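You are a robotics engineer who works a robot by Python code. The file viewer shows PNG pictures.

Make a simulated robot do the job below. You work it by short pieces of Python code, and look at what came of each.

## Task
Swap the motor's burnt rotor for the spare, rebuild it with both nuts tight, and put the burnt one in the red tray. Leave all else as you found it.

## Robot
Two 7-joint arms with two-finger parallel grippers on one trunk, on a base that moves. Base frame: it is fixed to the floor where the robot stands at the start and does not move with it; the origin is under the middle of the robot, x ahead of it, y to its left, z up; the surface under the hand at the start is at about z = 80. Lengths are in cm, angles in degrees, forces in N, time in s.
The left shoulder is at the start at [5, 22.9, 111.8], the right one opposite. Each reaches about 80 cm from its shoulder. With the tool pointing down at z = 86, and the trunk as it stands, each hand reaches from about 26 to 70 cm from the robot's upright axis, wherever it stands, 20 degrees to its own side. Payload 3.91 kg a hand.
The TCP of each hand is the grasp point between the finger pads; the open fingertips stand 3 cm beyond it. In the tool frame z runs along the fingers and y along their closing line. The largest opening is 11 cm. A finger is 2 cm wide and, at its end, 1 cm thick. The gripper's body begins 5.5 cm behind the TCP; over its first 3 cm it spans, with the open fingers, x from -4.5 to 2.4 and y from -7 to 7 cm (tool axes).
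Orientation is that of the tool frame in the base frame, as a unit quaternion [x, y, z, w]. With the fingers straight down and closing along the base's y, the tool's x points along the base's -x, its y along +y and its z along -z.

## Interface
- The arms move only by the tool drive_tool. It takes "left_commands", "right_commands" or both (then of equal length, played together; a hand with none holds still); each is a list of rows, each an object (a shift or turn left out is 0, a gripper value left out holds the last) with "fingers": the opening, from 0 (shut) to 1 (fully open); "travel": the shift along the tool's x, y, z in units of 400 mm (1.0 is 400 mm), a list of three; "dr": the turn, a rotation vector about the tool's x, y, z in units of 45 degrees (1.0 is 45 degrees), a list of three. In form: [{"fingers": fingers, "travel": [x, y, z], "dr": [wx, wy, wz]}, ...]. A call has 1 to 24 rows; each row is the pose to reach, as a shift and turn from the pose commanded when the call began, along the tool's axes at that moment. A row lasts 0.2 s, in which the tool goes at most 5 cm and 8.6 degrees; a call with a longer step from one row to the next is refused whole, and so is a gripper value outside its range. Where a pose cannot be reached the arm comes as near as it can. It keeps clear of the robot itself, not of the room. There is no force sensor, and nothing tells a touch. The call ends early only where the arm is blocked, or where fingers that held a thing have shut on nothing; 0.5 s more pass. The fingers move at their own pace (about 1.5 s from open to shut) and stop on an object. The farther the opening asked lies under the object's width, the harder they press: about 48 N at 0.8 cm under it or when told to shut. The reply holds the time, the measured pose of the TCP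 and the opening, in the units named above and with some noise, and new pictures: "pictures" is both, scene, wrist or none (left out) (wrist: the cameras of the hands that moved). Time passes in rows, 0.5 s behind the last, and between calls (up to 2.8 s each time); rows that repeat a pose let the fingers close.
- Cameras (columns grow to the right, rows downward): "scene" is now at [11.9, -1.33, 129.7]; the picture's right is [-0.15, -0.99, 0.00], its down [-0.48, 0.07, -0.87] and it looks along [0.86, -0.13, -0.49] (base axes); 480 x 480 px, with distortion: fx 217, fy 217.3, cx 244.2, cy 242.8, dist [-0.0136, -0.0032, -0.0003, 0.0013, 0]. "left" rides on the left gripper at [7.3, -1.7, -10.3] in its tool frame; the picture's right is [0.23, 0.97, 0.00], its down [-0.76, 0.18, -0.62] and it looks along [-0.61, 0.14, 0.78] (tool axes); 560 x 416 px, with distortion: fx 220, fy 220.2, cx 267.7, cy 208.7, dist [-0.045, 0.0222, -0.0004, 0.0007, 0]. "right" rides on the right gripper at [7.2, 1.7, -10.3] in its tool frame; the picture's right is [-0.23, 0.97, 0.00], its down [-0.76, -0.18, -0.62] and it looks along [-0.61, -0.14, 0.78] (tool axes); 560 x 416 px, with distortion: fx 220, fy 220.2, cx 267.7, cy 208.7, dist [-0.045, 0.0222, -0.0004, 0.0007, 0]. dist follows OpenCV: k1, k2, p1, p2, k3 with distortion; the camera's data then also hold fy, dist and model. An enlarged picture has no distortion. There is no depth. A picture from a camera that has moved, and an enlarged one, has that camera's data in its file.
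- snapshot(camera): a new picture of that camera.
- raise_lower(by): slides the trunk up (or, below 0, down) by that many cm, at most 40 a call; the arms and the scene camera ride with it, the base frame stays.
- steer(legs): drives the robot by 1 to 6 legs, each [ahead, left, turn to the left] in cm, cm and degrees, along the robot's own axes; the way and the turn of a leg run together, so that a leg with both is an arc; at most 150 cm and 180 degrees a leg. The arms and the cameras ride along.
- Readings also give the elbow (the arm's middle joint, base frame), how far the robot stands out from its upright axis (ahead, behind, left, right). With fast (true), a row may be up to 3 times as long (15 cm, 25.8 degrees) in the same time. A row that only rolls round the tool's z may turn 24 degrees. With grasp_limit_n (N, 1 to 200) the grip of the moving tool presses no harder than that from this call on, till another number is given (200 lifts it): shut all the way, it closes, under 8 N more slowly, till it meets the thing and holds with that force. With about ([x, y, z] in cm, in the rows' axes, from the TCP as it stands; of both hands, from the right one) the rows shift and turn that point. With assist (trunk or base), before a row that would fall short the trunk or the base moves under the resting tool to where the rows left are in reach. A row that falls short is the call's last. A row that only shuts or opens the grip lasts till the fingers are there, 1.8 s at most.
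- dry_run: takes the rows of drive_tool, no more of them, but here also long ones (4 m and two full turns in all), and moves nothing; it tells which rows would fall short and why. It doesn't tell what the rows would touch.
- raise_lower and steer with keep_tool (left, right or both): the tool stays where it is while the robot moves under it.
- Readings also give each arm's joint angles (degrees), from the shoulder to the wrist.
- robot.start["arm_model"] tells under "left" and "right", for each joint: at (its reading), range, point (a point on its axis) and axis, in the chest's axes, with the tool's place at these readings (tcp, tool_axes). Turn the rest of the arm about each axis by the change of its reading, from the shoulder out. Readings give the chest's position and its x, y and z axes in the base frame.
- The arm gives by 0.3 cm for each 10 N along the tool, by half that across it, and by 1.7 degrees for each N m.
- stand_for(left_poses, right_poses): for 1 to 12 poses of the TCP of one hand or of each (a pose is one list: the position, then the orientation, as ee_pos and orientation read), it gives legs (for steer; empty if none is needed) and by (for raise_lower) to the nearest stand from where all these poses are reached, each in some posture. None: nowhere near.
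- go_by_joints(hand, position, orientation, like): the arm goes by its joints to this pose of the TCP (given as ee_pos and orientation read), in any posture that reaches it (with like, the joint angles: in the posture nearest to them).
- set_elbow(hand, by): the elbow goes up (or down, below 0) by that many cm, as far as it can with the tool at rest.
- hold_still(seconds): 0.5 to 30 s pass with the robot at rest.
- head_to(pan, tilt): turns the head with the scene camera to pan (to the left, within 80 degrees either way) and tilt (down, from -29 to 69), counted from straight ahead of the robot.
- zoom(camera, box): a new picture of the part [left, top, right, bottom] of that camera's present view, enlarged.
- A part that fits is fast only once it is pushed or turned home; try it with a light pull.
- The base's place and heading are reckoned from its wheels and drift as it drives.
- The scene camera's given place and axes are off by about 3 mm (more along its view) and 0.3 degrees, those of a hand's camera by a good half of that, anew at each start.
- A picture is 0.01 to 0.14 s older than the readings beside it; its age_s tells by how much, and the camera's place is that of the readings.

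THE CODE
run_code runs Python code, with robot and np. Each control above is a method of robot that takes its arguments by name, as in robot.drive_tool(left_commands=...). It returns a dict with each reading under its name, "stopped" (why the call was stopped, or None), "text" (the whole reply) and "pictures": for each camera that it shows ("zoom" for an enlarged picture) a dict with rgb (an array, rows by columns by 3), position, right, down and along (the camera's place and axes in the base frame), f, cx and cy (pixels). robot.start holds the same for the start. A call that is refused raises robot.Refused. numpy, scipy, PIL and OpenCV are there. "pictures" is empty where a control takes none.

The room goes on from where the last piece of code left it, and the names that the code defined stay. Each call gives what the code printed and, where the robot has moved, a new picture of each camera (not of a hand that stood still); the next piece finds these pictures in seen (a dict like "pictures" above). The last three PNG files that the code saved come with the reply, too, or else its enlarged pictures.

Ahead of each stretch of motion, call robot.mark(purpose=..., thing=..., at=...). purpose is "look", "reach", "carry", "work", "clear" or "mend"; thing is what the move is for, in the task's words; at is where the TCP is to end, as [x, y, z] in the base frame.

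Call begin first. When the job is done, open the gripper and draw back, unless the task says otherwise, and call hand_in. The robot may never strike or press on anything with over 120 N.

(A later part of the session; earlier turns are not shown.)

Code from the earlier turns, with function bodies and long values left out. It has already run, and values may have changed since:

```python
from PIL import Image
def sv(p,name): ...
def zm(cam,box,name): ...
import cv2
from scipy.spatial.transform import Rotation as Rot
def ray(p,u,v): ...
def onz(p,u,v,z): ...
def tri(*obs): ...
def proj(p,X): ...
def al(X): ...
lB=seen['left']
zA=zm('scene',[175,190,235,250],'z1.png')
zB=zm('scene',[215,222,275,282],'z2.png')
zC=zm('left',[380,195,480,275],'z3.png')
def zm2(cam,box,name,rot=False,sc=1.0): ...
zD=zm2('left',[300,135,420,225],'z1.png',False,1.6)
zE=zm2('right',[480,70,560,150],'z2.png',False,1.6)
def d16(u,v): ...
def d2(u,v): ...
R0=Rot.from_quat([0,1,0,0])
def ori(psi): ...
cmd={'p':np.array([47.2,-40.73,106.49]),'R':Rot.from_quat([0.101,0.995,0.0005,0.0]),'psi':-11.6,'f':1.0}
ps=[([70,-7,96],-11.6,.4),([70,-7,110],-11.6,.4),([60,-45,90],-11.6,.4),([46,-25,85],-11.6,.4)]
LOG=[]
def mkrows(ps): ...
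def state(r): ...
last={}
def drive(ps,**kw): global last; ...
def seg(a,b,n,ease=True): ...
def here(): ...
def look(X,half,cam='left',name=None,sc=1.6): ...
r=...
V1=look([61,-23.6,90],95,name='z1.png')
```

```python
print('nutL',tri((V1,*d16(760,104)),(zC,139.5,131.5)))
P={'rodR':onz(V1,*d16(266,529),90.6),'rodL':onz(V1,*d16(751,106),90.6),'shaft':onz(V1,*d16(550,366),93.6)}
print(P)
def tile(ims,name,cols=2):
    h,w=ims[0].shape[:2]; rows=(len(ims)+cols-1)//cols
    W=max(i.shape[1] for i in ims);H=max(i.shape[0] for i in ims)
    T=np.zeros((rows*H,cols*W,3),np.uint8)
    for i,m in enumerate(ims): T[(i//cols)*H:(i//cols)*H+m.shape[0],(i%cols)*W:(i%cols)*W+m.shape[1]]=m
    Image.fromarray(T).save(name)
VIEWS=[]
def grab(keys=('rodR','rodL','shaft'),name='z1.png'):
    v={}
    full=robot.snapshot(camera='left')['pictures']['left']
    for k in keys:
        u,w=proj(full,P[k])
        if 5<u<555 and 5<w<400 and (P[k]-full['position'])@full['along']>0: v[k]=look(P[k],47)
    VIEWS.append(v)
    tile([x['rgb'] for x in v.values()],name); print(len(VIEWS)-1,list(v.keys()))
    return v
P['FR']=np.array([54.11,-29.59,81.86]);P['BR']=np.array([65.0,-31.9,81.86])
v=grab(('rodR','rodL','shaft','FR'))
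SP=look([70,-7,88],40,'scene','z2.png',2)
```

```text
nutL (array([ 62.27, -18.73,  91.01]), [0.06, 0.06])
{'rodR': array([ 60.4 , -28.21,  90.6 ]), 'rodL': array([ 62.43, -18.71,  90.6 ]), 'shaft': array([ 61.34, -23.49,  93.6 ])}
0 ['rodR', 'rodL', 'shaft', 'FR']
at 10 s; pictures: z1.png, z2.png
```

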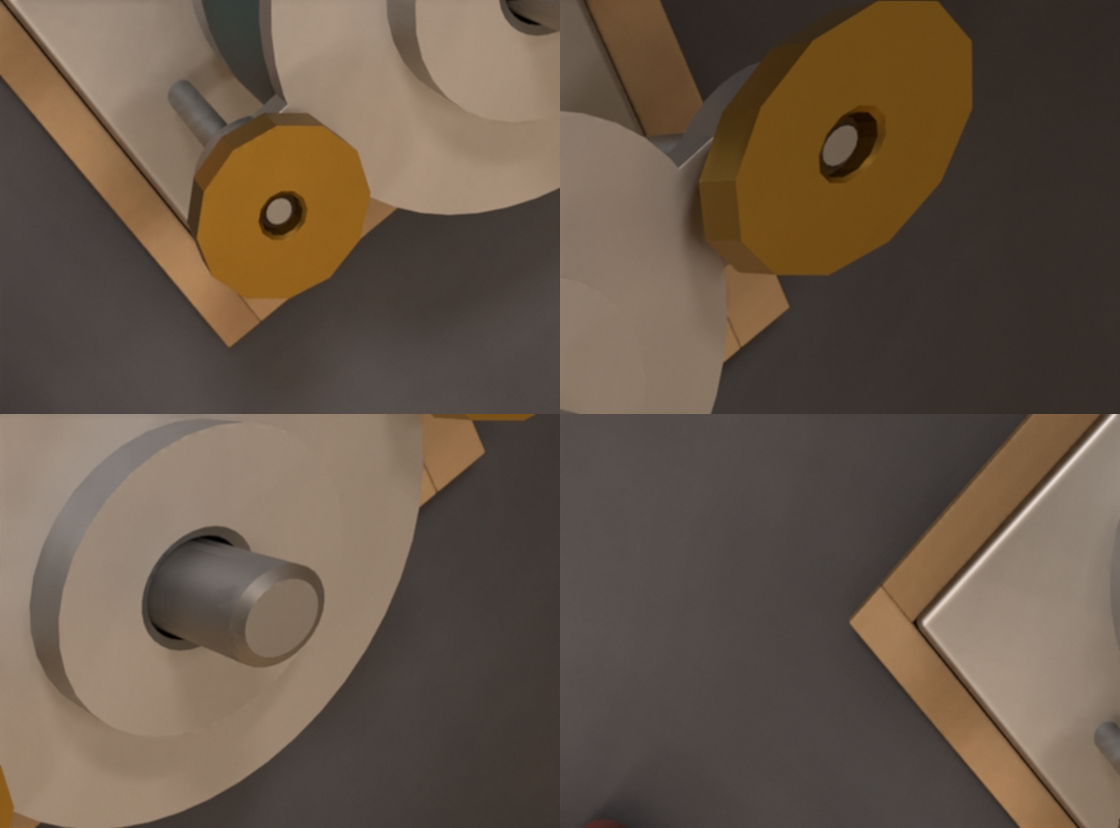

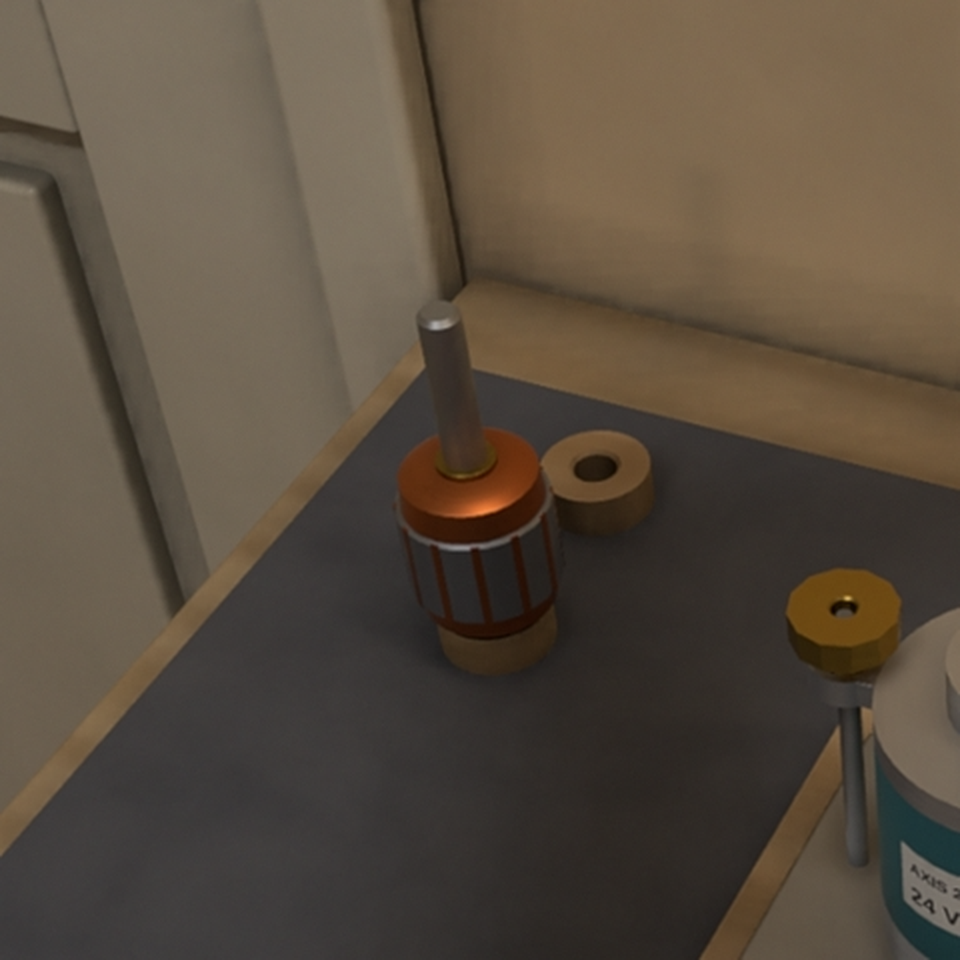

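```python
OBS=[]  # (picture, key, u, v)
v=VIEWS[0]
OBS+=[(v['rodR'],'rodR',279,211),(v['rodL'],'rodL',840-560,146),(v['shaft'],'shaft',281.5,617.5-414),(v['FR'],'FR',850-560,622-414),(v['rodR'],'BR',229.5,347),(v['rodL'],'BL',789-560,307)]
OBS+=[(zD,'FR',*d16(247,88)),(zD,'BR',*d16(77,470)),(zD,'FL',*d16(809,223)),(zC,'nutL',139.5,131.5),(v['rodL'],'nutL',851.5-560,144.5),(v['rodR'],'nutR',283,214.5)]
r=drive(seg(here(),([59,-29.5,100],-138,0.55),8,False),pictures='wrist')
v=grab(('rodR','rodL','shaft','FR'))
```

```text
t 11.8 cmd [ 59.  -29.5 100. ] -138.0 err [0.11 0.21 0.06] rot err [-0.11 -0.04 -0.31] open 6.09 stopped None q [84.7, 27.8, -81.9, 86.1, 84.9, -95.2, -68.9] chest [6.96, -30.09, 118.79]
1 ['rodR', 'shaft', 'FR']
at 12 s; pictures: scene, left, z1.png
```

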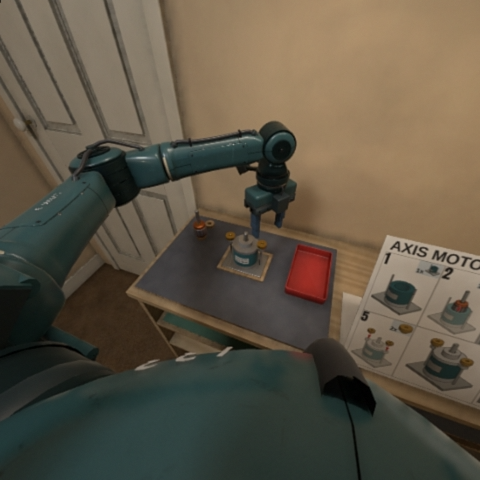

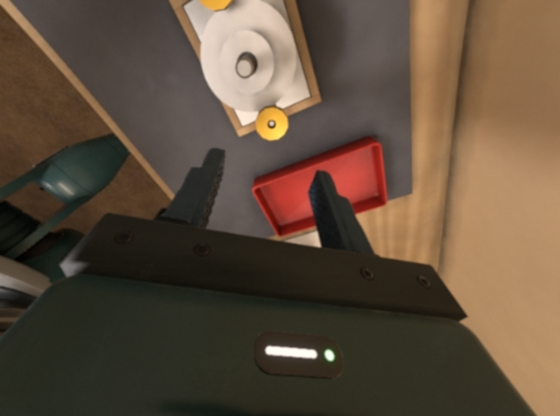

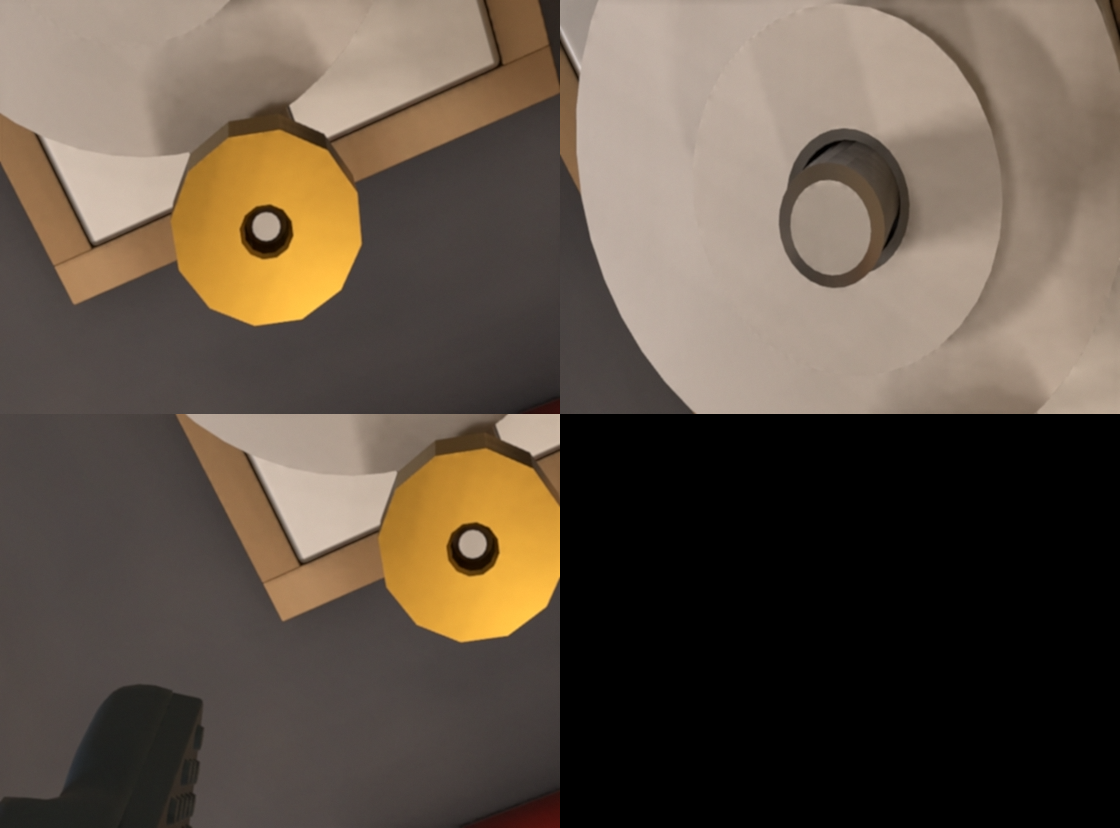

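```python
v=VIEWS[1]
vb=look(P['BR'],47,name='z1.png',sc=1)
OBS+=[(v['rodR'],'rodR',266,226),(v['rodR'],'nutR',266.5,231.5),(v['shaft'],'shaft',830.5-560,228),(v['rodR'],'FR',75,304.5)]
for k in ('rodR','nutR','shaft','FR','BR','nutL'):
    print(k,tri(*[(o[0],o[2],o[3]) for o in OBS if o[1]==k]))
def camR(p): return np.array([p['right'],p['down'],p['along']]).T
for rr in (robot.start,LOG[-1][1]):
    p=rr['pictures']['left']; Rt=Rot.from_quat(rr['left_orientation'])
    print(Rt.inv().apply(p['position']-np.array(rr['left_ee_pos'])).round(3).tolist(), (Rt.inv().as_matrix()@camR(p)).round(4).tolist())
print([x['position'] for x in v.values()],LOG[-1][1]['pictures']['left']['position'],vb['position'],seen['left']['position'])
print([x['along'].tolist() for x in v.values()],vb['along'].tolist())
c=onz(v['rodR'],266.5,231.5,91)
for uv in [(229,136),(279,129),(326,148),(357,191),(361,243),(341,291),(302,320),(254,326),(209,308),(179,269),(172,217),(191,167)]:
    d=onz(v['rodR'],*uv,91)-c; print(round(np.linalg.norm(d),3),round(np.degrees(np.arctan2(d[1],d[0]))%30,1))
```

```text
rodR (array([ 60.2 , -28.18,  91.11]), [0.01, 0.01])
nutR (array([ 60.2 , -28.18,  91.36]), [0.01, 0.01])
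shaft (array([ 61.18, -23.55,  93.9 ]), [0.01, 0.01])
FR (array([ 54.19, -29.57,  81.73]), [0.09, 0.1, 0.07])
BR (array([ 65.17, -31.87,  81.6 ]), [0.08, 0.08])
nutL (array([ 62.28, -18.74,  91.02]), [0.08, 0.08])
[7.14, -1.7, -10.47] [[0.2286, -0.7611, -0.6071], [0.9735, 0.1788, 0.1425], [0.0002, -0.6235, 0.7817]]
[7.297, -1.792, -10.309] [[0.2298, -0.7613, -0.6063], [0.9732, 0.1805, 0.1422], [0.0013, -0.6228, 0.7824]]
[array([ 63.36, -23.08, 110.36]), array([ 63.36, -23.08, 110.36]), array([ 63.36, -23.08, 110.36])] [ 63.36 -23.08 110.36] [ 63.36 -23.08 110.36] [ 63.36 -23.08 110.36]
[[-0.3576, -0.5109, -0.7817], [-0.3576, -0.5109, -0.7817], [-0.3576, -0.5109, -0.7817]] [-0.3576, -0.5109, -0.7817]
1.418 17.4
1.411 18.5
1.418 19.3
1.415 18.7
1.404 18.2
1.434 17.2
1.438 17.8
1.43 17.9
1.427 17.9
1.41 17.8
1.393 16.4
1.408 15.3
at 12 s; pictures: z1.png
```

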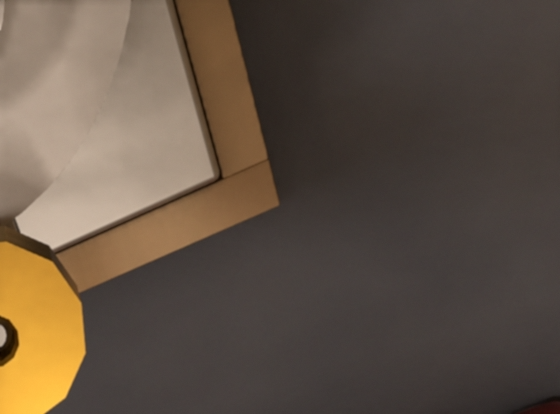

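```python
OBS+=[(vb,'BR',278.5,205)]
P.update(rodR=np.array([60.2,-28.18,91.0]),shaft=np.array([61.2,-23.5,93.8]),rodL=np.array([62.25,-18.76,91.0]))
r=drive(seg(here(),([60.2,-28.2,96.3],-207.3,0.33),9,False),pictures='wrist')
v=grab(('rodR','rodL','shaft','BR'))
SC=look([60.2,-28.2,92],40,'scene','z2.png',2)
for c,rr in LOG:
    if 'left' in rr['pictures']:
        p=rr['pictures']['left']; print(c['R'].inv().apply(p['position']-c['p']))
p=VIEWS[0]['rodR'];c=LOG[0][0];print(c['R'].inv().apply(p['position']-c['p']))
```

```text
t 14.0 cmd [ 60.2 -28.2  96.3] -207.3 err [ 0.03  0.12 -0.06] rot err [ 0.08  0.33 -0.36] open 3.59 stopped None q [82.2, 28.7, -84.9, 83.7, 83.2, -90.8, -141.4] chest [6.96, -30.13, 118.9]
2 ['rodR', 'rodL', 'shaft', 'BR']
[  7.54  -1.85 -10.36]
[  7.29  -1.73 -10.3 ]
[  7.31  -1.51 -10.39]
at 14 s; pictures: scene, left, z1.png, z2.png
```

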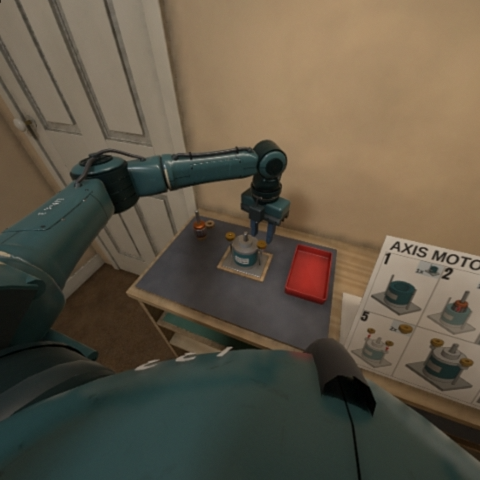

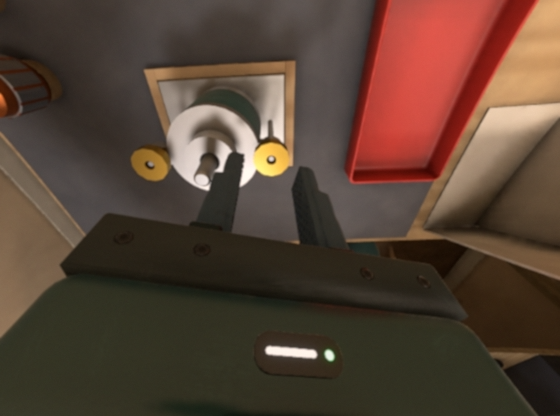

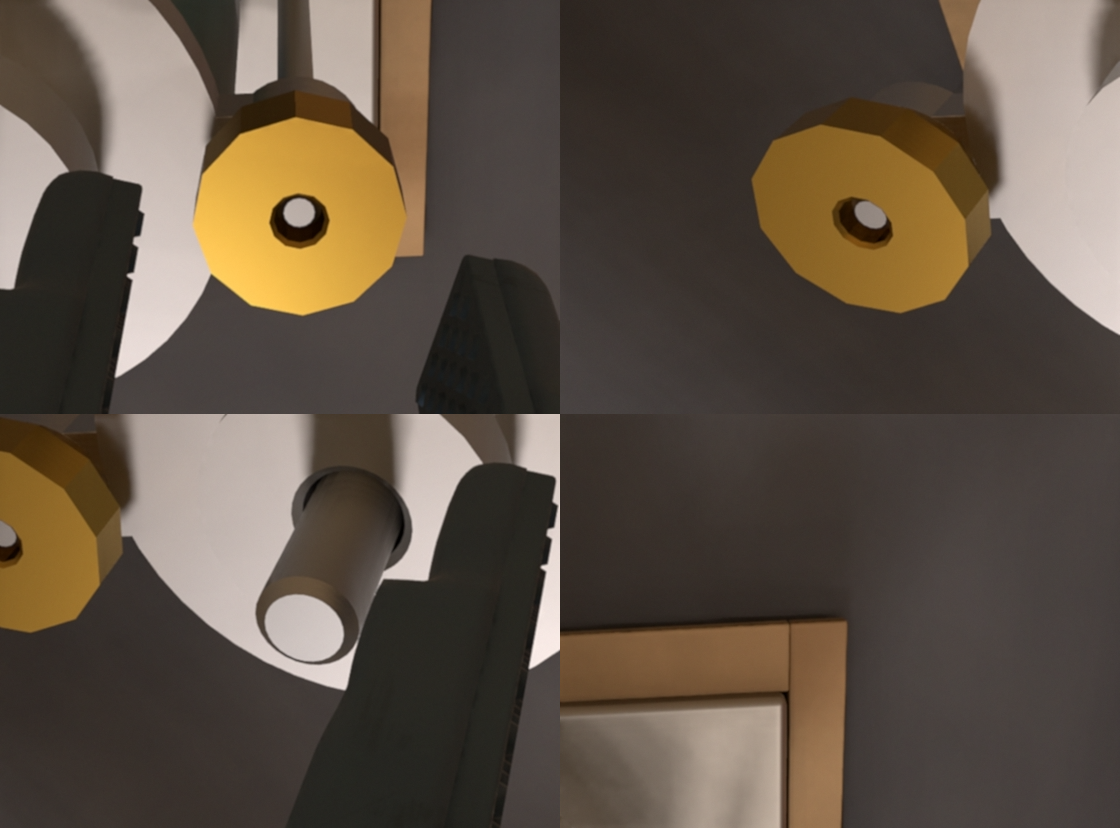

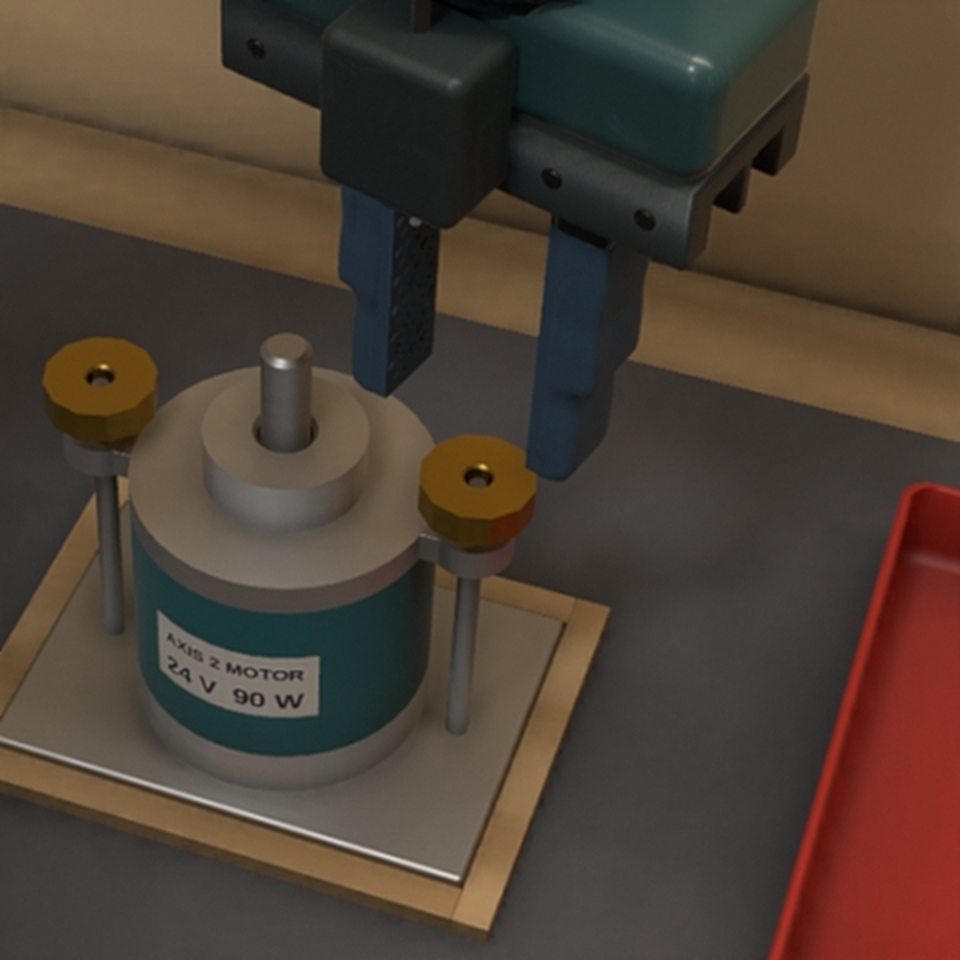

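```python
v=VIEWS[2]
OBS+=[(v['rodR'],'rodR',299,212),(v['rodR'],'nutR',299.5,220.5),(v['rodL'],'rodL',870.5-560,214),(v['rodL'],'nutL',862.5-560,222.5),(v['shaft'],'shaft',304.5,627.5-414),(v['BR'],'BR',847-560,622-414),(v['rodR'],'FR',423.5,256)]
FING=[(zD,+1,+1,10.97,*d16(370,312)),(zD,-1,+1,10.97,*d16(285,467)),(v['rodR'],1,1,3.6,466,256),(v['rodR'],-1,1,3.6,416,397),(v['rodR'],1,-1,3.6,142,184),(VIEWS[1]['FR'],1,-1,6.07,203,700-414)]
from scipy.optimize import least_squares
CT=np.array([7.3,-1.7,-10.3]); CR=Rot.from_matrix(np.array([[0.2286,-0.7611,-0.6071],[0.9735,0.1788,0.1425],[0.0,-0.6235,0.7817]])).as_matrix()
def toolpose(p):
    Rt=Rot.from_matrix(camR(p)@CR.T).as_matrix(); return p['position']-Rt@CT,Rt
def BA(verbose=True):
    keys=sorted({o[1] for o in OBS if sum(1 for q in OBS if q[1]==o[1])>1})
    obs=[o for o in OBS if o[1] in keys]
    vid=lambda p:tuple(np.round(p['position'],2))
    vs=sorted({vid(o[0]) for o in obs})
    X0=[tri(*[(o[0],o[2],o[3]) for o in obs if o[1]==k])[0] for k in keys]
    x0=np.r_[np.zeros(6),[1.0,0.05,3.0],np.ravel(X0),np.zeros(6*len(vs))]
    n=9+3*len(keys)
    def res(x):
        dt=x[:3]; dR=Rot.from_rotvec(np.radians(x[3:6])).as_matrix(); out=[*(dt/0.2),*(x[3:6]/0.25),(x[6]-1)/0.1,(x[7]-.05)/.1,(x[8]-3)/.15]
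        out+=list((x[n:].reshape(-1,6)/np.array([.04]*3+[.06]*3)).ravel())
        for p,k,u,w in obs:
            t,Rt=toolpose(p); e=x[n+6*vs.index(vid(p)):][:6]
            Rt=Rot.from_rotvec(np.radians(e[3:])).as_matrix()@Rt
            X=x[9+3*keys.index(k):][:3]
            d=(Rt@dR@CR).T@(X-(t+e[:3]+Rt@(CT+dt)))
            out+=[(p['cx']+p['f']*d[0]/d[2]-u)/1.0,(p['cy']+p['f']*d[1]/d[2]-w)/1.0]
        for p,sx,sy,op,u,w in FING:
            d=(dR@CR).T@(np.array([sx*x[6],sy*(op/2+x[7]),x[8]])-CT-dt)
            out+=[(p['cx']+p['f']*d[0]/d[2]-u)/4,(p['cy']+p['f']*d[1]/d[2]-w)/4]
        return np.array(out)
    s=least_squares(res,x0); sd=np.sqrt(np.diag(np.linalg.inv(s.jac.T@s.jac)))
    x=s.x
    if verbose:
        print('cost',s.cost,'dt',x[:3],sd[:3],'dR',x[3:6],sd[3:6],'finger',x[6:9])
        for i,k in enumerate(keys): print(k,x[9+3*i:][:3],sd[9+3*i:][:3])
        print(x[n:].reshape(-1,6)); print('fing res',s.fun[-2*len(FING):]*4)
    return x[:3],Rot.from_rotvec(np.radians(x[3:6])).as_matrix(),{k:x[9+3*i:][:3] for i,k in enumerate(keys)}
DT,DR,PT=BA()
```

```text
cost 6.122370290291119 dt [-0.04 -0.12 -0.02] [0.06 0.04 0.13] dR [-0.02  0.02 -0.06] [0.08 0.1  0.17] finger [0.98 0.08 3.01]
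BR [ 65.   -31.92  81.76] [0.04 0.04 0.17]
FR [ 54.11 -29.61  81.77] [0.03 0.03 0.16]
nutL [ 62.09 -18.89  91.2 ] [0.05 0.07 0.14]
nutR [ 60.1  -28.23  91.19] [0.03 0.03 0.14]
rodL [ 62.1  -18.9   90.96] [0.05 0.07 0.14]
rodR [ 60.1  -28.23  90.95] [0.03 0.03 0.14]
shaft [ 61.09 -23.55  93.73] [0.04 0.05 0.13]
[[ 0.02  0.02  0.01  0.02 -0.02  0.  ]
 [-0.06  0.01 -0.01 -0.01  0.03  0.03]
 [ 0.03 -0.05  0.01 -0.   -0.   -0.03]
 [ 0.02  0.02 -0.01 -0.01 -0.01  0.01]]
fing res [-0.83  0.64 -1.74  3.98  0.88 -0.4   0.59 -2.55  0.22  1.01  0.08 -0.78]
at 14 s; pictures: none, as the robot has not moved
```

```python
def fix(p):
    if p.get('fixed'): return p
    t,Rt=toolpose(p); q=dict(p); M=Rt@DR@CR
    q.update(position=t+Rt@(CT+DT),right=M[:,0],down=M[:,1],along=M[:,2],fixed=True,t=t,Rt=Rt); return q
def zaxis(p,u,w,xy):
    o,d=ray(p,u,w); s=((np.array(xy[:2])-o[:2])@d[:2])/(d[:2]@d[:2]); X=o+s*d; return X
def overlay(p,circles,name=None,sc=2):
    im=cv2.resize(p['rgb'],None,fx=sc,fy=sc,interpolation=cv2.INTER_CUBIC)
    for c in circles:
        x,y,z,rad=c[:4]
        for a in np.linspace(0,2*np.pi,60,endpoint=False):
            u,w=(proj(p,[x+rad*np.cos(a),y+rad*np.sin(a),z])+.5)*sc-.5
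            if abs(u)<5000 and abs(w)<5000: cv2.circle(im,(int(round(u)),int(round(w))),1,c[4] if len(c)>4 else (0,255,0),-1)
    if name: Image.fromarray(im).save(name)
    return im
M=np.array([61.1,-23.56]); NR=np.array([60.1,-28.23]); NL=np.array([62.1,-18.9])
a=fix(VIEWS[2]['rodR'])
V=onz(a,296,117,91.19); print('vertex',V,np.linalg.norm(V[:2]-NR),'bottom',zaxis(a,295,90,V))
b=fix(VIEWS[2]['shaft']); print('boss top',zaxis(b,352,522-414,M))
c=fix(VIEWS[0]['shaft']); print('boss top',zaxis(c,197,587-414,M))
d=fix(VIEWS[1]['shaft']); print('boss r',np.linalg.norm(onz(d,1002-560,200,91)[:2]-M),np.linalg.norm(onz(d,693-560,190,91)[:2]-M),'cap r',np.linalg.norm(onz(d,577-560,130,89.6)[:2]-M))
C=[(*M,91.0,2.05),(*M,89.6,2.05),(*M,89.6,3.9),(*NR,91.19,1.4),(*NL,91.19,1.4),(*NR,90.3,1.4),(*NL,90.3,1.4),(*M,93.58,.6),(*M,88.8,3.9)]
_=overlay(fix(V1),C,'z1.png')
V3=fix(look([61.1,-23.56,90],100))
_=overlay(V3,C,'z2.png')
```

```text
vertex [ 61.44 -28.54  91.19] 1.3727537334491384 bottom [ 61.44 -28.54  90.3 ]
boss top [ 61.08 -23.58  91.07]
boss top [ 61.1  -23.57  91.14]
boss r 1.9206903838129288 2.0642480654139033 cap r 3.8500051203153625
at 14 s; pictures: z1.png, z2.png
```

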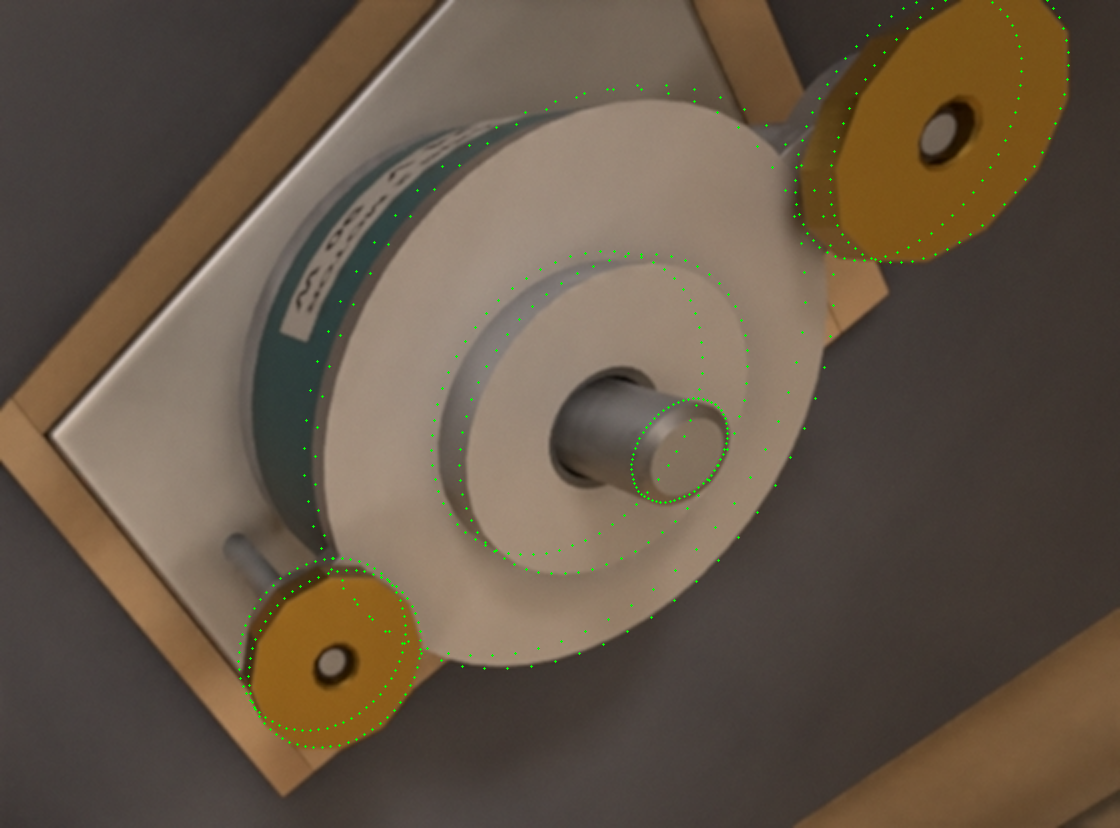

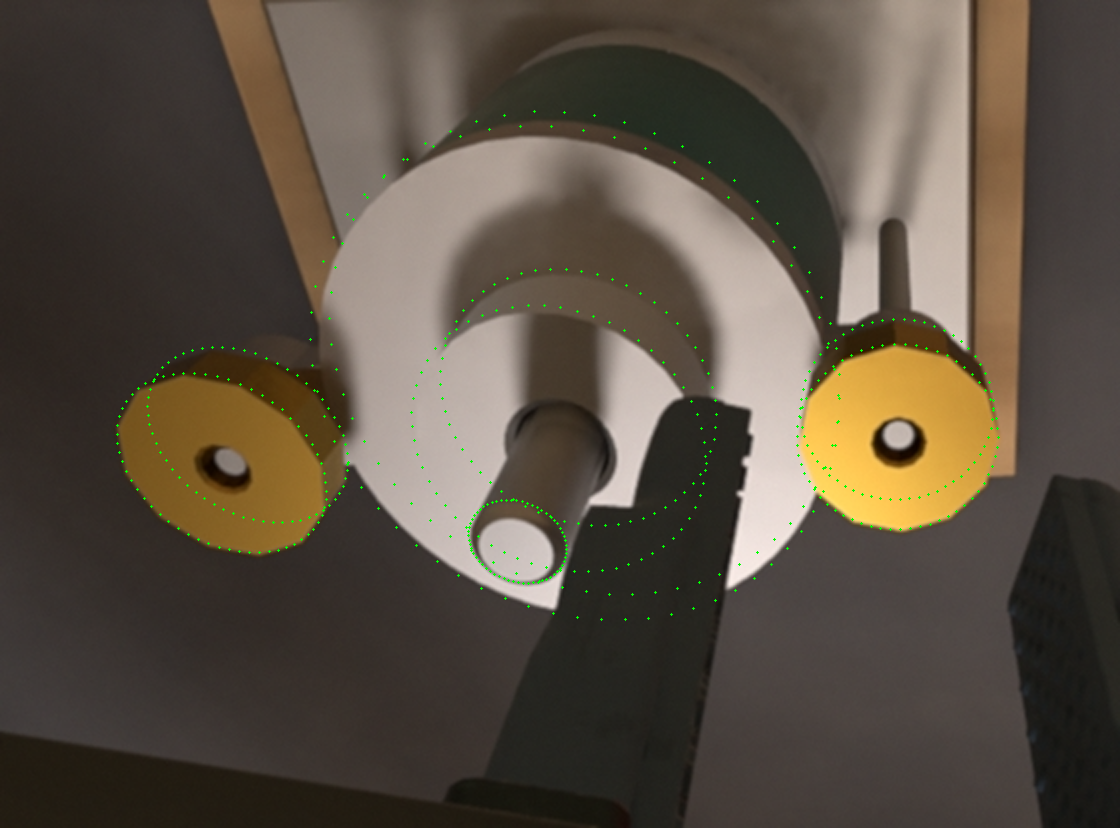

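```python
robot.mark(purpose="reach", thing="right nut", at=[60.1,-28.23,93.3])
ps=seg(here(),([*NR,94.7],-147.3,0.33),7,False)
ps+=seg(ps[-1],([*NR,93.3],-147.3,0.33),2,False)
r=drive(ps,pictures='wrist')
a=fix(look([*NR,91.19],55)); print(a['t'])
_=overlay(a,[(*NR,91.19,1.39),(*NR,91.19,.38)],'z1.png')
SC=look([60.2,-28.2,92],40,'scene','z2.png',2)
```

```text
t 16.3 cmd [ 60.1  -28.23  93.3 ] -147.3 err [ 0.08 -0.05  0.  ] rot err [0.08 0.14 0.07] open 3.59 stopped None q [78.8, 28.2, -85.1, 82.8, 80.4, -88.4, -81.3] chest [6.95, -30.13, 118.86]
[ 60.15 -28.14  93.34]
at 16 s; pictures: scene, left, z1.png, z2.png
```

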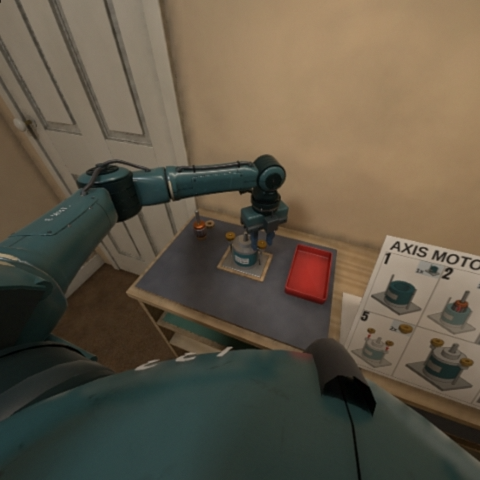

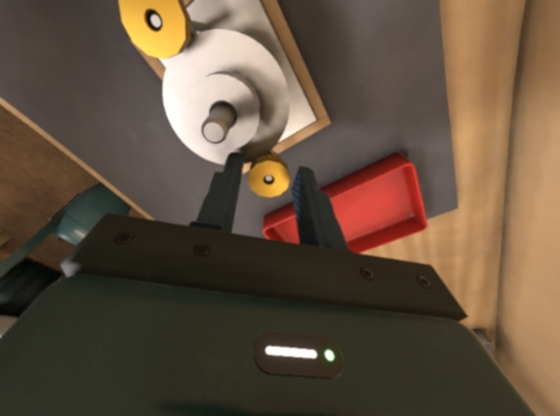

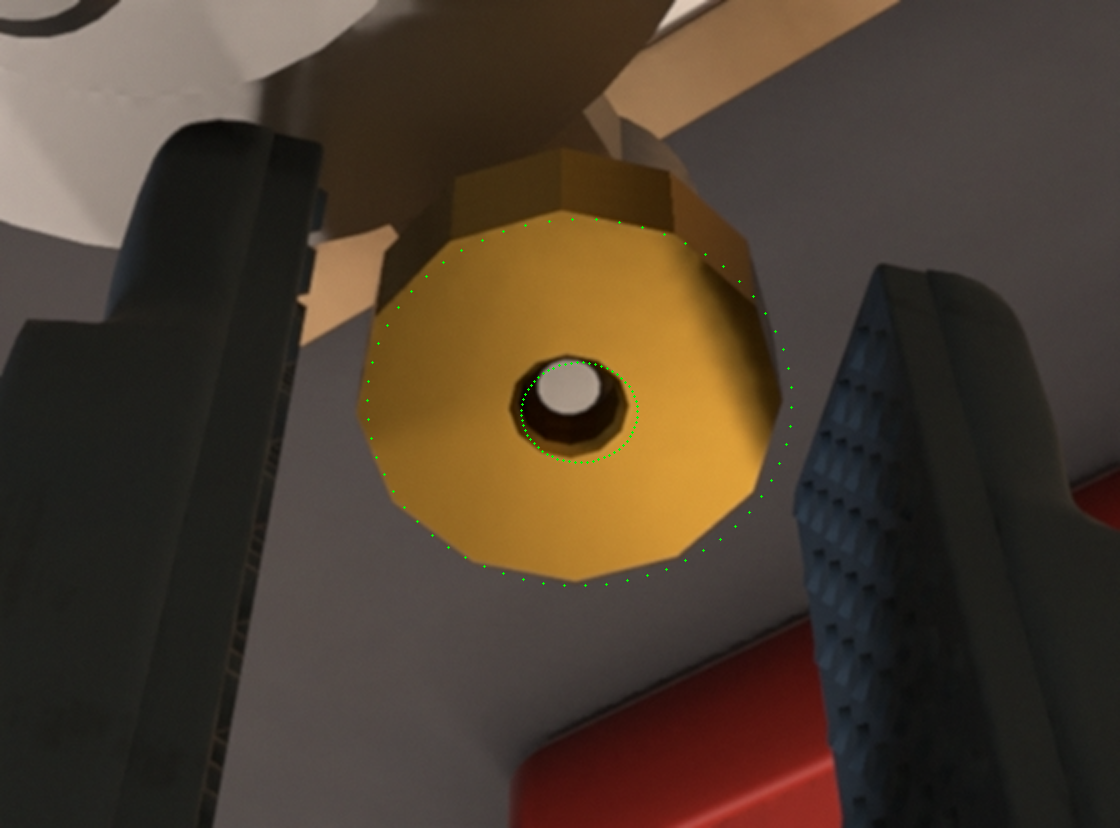

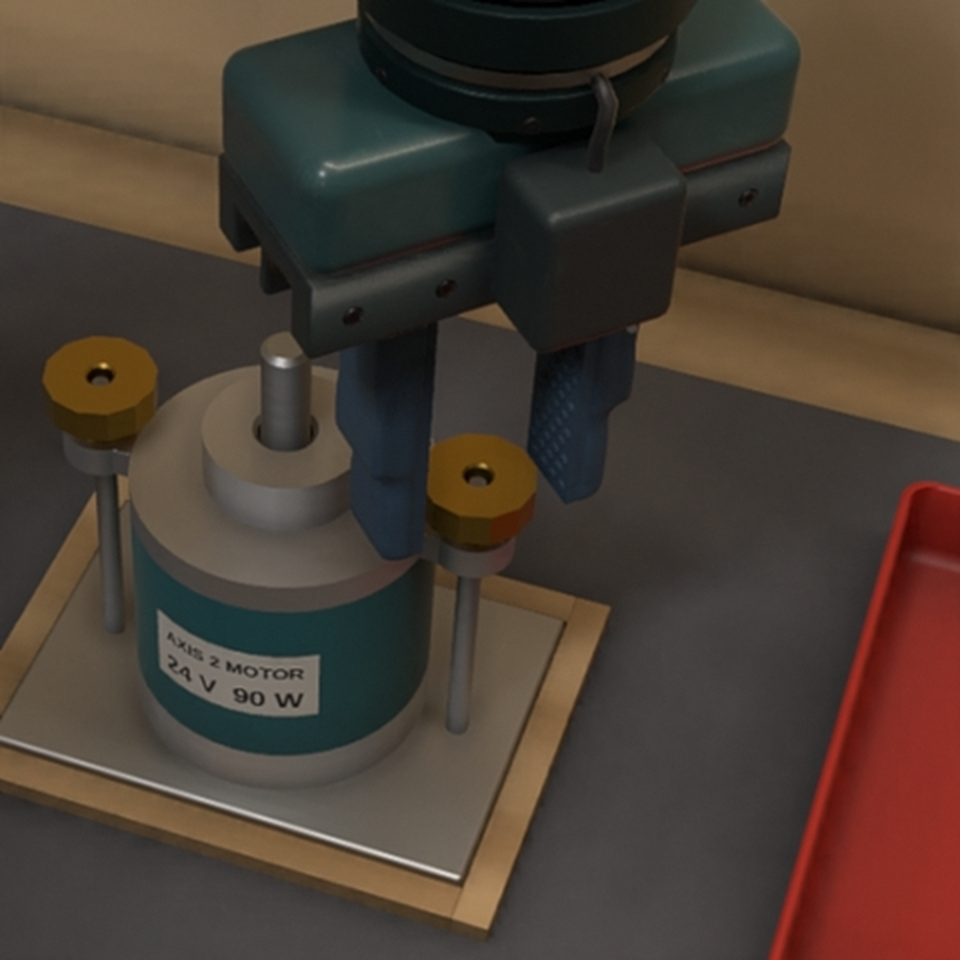

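```python
def intool(p):
    q=dict(p); Mx=DR@CR
    q.update(position=CT+DT,right=Mx[:,0],down=Mx[:,1],along=Mx[:,2],fixed=True); return q
def atcmd(p):
    q=dict(p); c=p['cmd']; Rt=c['R'].as_matrix(); Mx=Rt@DR@CR
    q.update(position=c['p']+Rt@(CT+DT),right=Mx[:,0],down=Mx[:,1],along=Mx[:,2],fixed=True); return q
verts=[(562,211),(673,235),(756,307),(781,402),(753,492),(677,556),(574,581),(469,560),(391,498),(357,409),(375,315),(452,241)]
at=intool(a)
def fitpoly(p,verts,z0,Rn=None):
    def res(x):
        Rr=Rn or x[4]
        out=[]
        for i,uv in enumerate(verts):
            an=x[3]+sgn*i*np.pi/6
            out+=list(proj(p,[x[0]+Rr*np.cos(an),x[1]+Rr*np.sin(an),x[2]])-np.array(uv))
        if not Rn: out.append((x[2]-z0)*1000)
        return np.array(out)
    W=np.array([onz(p,*uv,z0) for uv in verts]); c=W.mean(0); d=W-c
    sgn=np.sign(np.cross(d[0],d[1])[2])
    s=least_squares(res,[c[0],c[1],z0,np.arctan2(d[0,1],d[0,0]),1.39]); return s.x,np.abs(s.fun).max()
vv=[d2(*x) for x in verts]
print(fitpoly(at,vv,2.11)); print(fitpoly(at,vv,2.11,1.39))
print(onz(at,*d2(569,405),2.11))
```

```text
(array([-0.03, -0.03,  2.11, -0.26,  1.39]), np.float64(1.5865452110296587))
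(array([-0.02, -0.03,  2.1 , -0.26,  1.39]), np.float64(1.586560295515028))
[-0.02 -0.03  2.11]
at 16 s; pictures: none, as the robot has not moved
```

```python
robot.mark(purpose="work", thing="right nut", at=[60.1,-28.23,93.4])
G=0.16
def roll(a,psi1,dz,f,steps):
    steps=np.array(steps,float); s=np.cumsum(steps)/steps.sum()
    return [(np.array(a[0],float)+[0,0,dz*x],a[1]+(psi1-a[1])*x,f) for x in s]
ps=[(cmd['p'],cmd['psi'],G)]
st=[6,10,16,22,23,23,23,23,23,23,22,16,10]
try:
    r=drive(ps+roll(ps[0],92.7,0.1,G,st),pictures='wrist')
except robot.Refused as e:
    print(e)
    r=drive(ps+roll(ps[0],92.7,0.0,G,st),pictures='wrist')
a=look([*NR,91.19],55); print(fix(a)['t'])
_=overlay(intool(a),[(0,0,2.11,1.39),(0,0,2.11,.38)],'z1.png')
SC=look([60.2,-28.2,92],40,'scene','z2.png',2)
```

```text
t 19.7 cmd [ 60.1  -28.23  93.4 ] 92.7 err [ 0.   -0.08 -0.14] rot err [-0.32 -0.01  0.05] open 2.66 stopped None q [68.5, 26.3, -69.3, 83.3, 69.6, -97.5, 156.4] chest [6.93, -30.14, 118.84]
[ 60.19 -28.21  93.37]
at 20 s; pictures: scene, left, z1.png, z2.png
```

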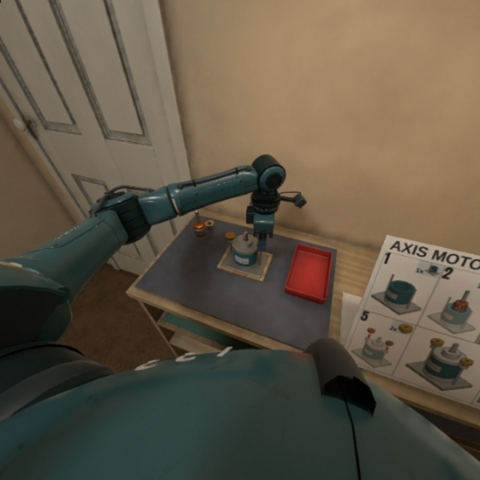

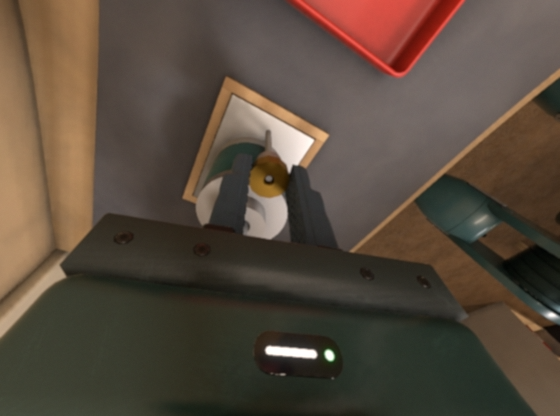

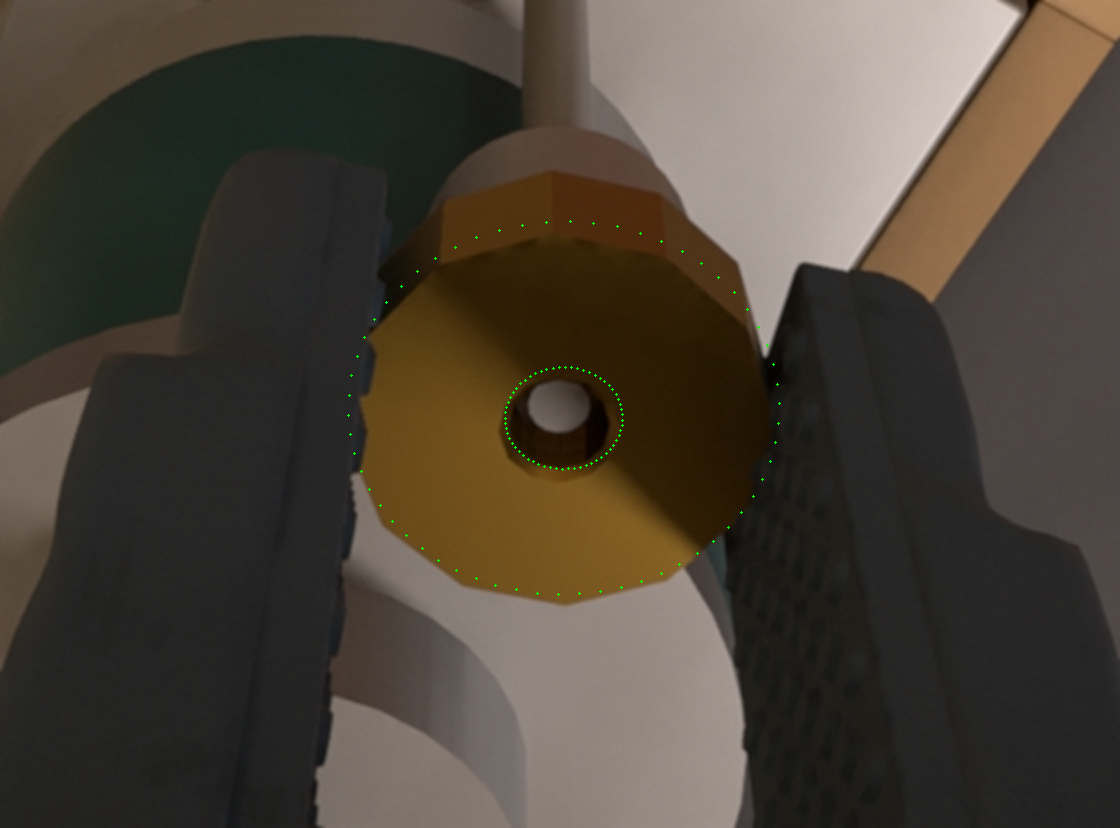

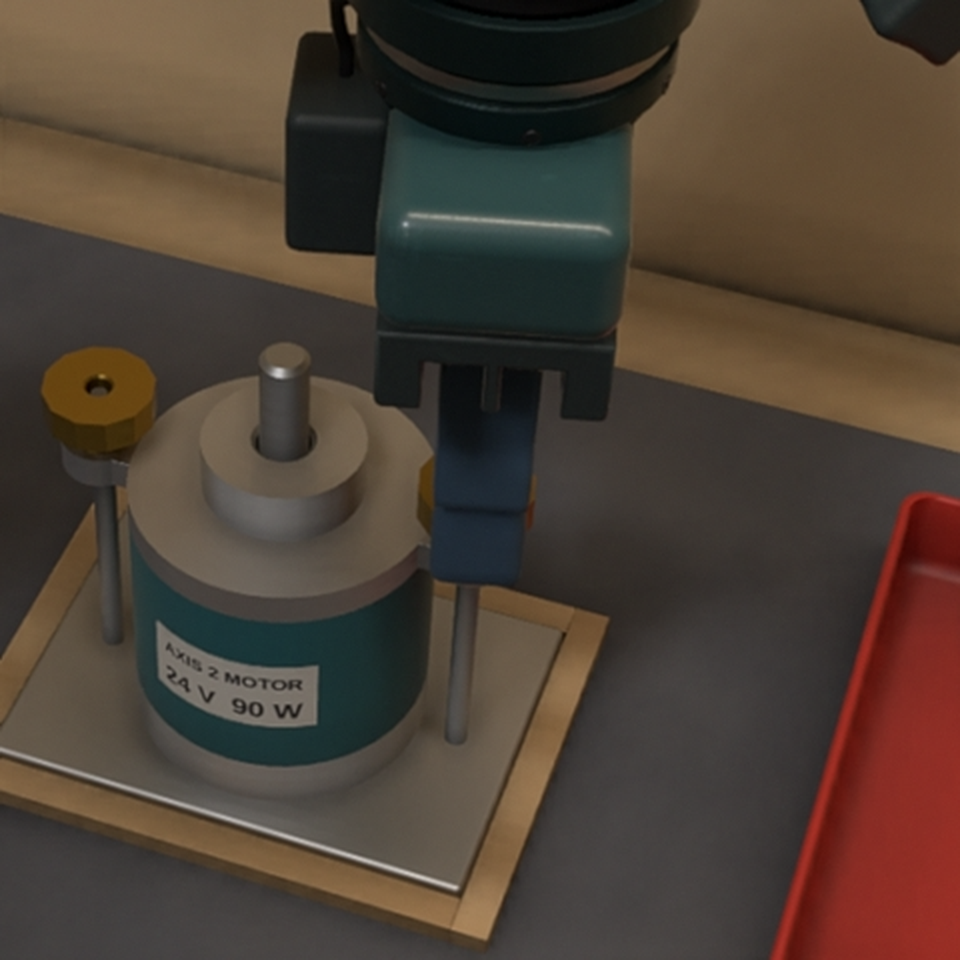

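```python
import time,datetime
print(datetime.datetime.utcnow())
ST=[10,18,23,23.5,23.5,23.5,23.5,23.5,23,22,17,10]; print(sum(ST))
OP=0.32
def back(xy,psi1,z1,zclear=94.45):
    a=here(); ps=[(a[0],a[1],OP)]
    s=np.cumsum(ST)/sum(ST); z0=a[0][2]
    for x in s:
        psi=a[1]+(psi1-a[1])*x
        off=abs(psi+12.1)                       # angle from the line to the boss
        w=np.clip((95-off)/45,0,1); w=0.5-0.5*np.cos(np.pi*w)
        zb=z0+(z1-z0)*x
        ps.append((np.array([*xy,zb+w*max(0,zclear-zb)]),psi,OP))
    return drive(ps)
def stroke(psi1,dz,st=ST,**kw):
    ps=[(cmd['p'],cmd['psi'],G)]
    return drive(ps+roll(ps[0],psi1,dz,G,st),**kw)
def nutpic():
    z=robot.zoom(camera='left',box=[222,142,316,212])['pictures']['zoom']; z['cmd']=dict(cmd); return z
t0=time.time()
pics=[nutpic()]
r=back(NR,-147.3,93.37); pics.append(nutpic())
r=stroke(92.7,0.15); pics.append(nutpic())
tile([p['rgb'] for p in pics],'z1.png')
print(time.time()-t0)
```

```text
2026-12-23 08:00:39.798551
240.5
Traceback (most recent call last):
  File "code23", line 22, in <module>
    r=back(NR,-147.3,93.37); pics.append(nutpic())
  File "code23", line 14, in back
    return drive(ps)
  File "code13", line 17, in drive
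    r=robot.drive_tool(left_commands=mkrows(ps),**kw)
Refused: row 3 steps farther than a row can; nothing moved
at 20 s; pictures: scene, 090_zoom.png
```

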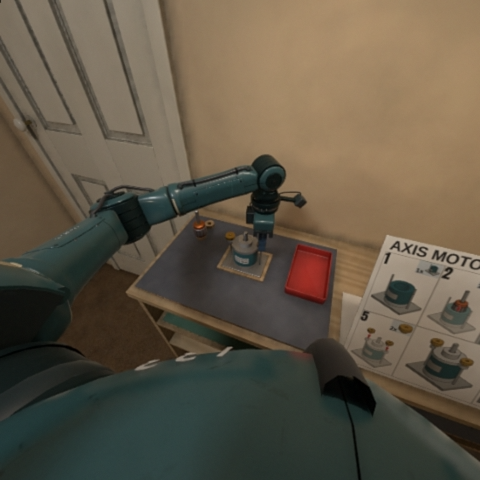

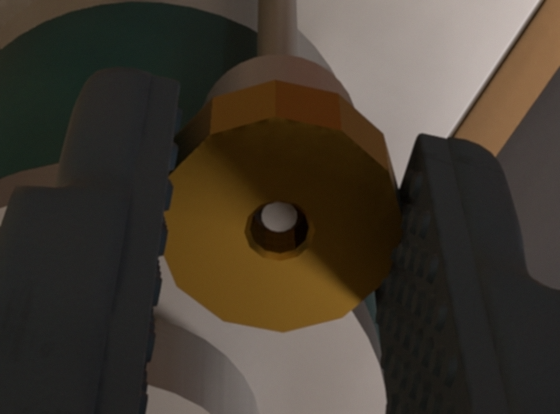

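```python
def back(xy,psi1,z1,zclear=94.45):
    a=here(); ps=[(a[0],a[1],OP)]
    tot=abs(psi1-a[1]); sg=np.sign(psi1-a[1]); zc=max(zclear,min(a[0][2],z1))
    n=int(np.ceil((tot-17)/23.5))
    for x in np.linspace(8.5,tot-8.5,n+1): ps.append((np.array([*xy,zc]),a[1]+sg*x,OP))
    ps.append((np.array([*xy,z1]),psi1,OP))
    return drive(ps)
t0=time.time()
r=back(NR,-147.3,93.37); pics.append(nutpic())
r=stroke(92.7,0.15); pics.append(nutpic())
tile([p['rgb'] for p in pics],'z1.png')
print(time.time()-t0)
```

```text
t 22.9 cmd [ 60.1  -28.23  93.37] -147.3 err [ 0.15 -0.04  0.19] rot err [-0.11 -0.03 -0.18] open 3.51 stopped None q [78.5, 28.3, -84.2, 83.0, 80.0, -88.9, -81.6] chest [6.93, -30.1, 118.85]
t 26.4 cmd [ 60.1  -28.23  93.52] 92.7 err [ 0.02 -0.09  0.01] rot err [-0.41  0.07  0.14] open 2.58 stopped None q [67.8, 26.1, -67.8, 83.4, 68.8, -98.5, 156.2] chest [6.93, -30.13, 118.82]
12.622840881347656
at 26 s; pictures: scene, z1.png
```

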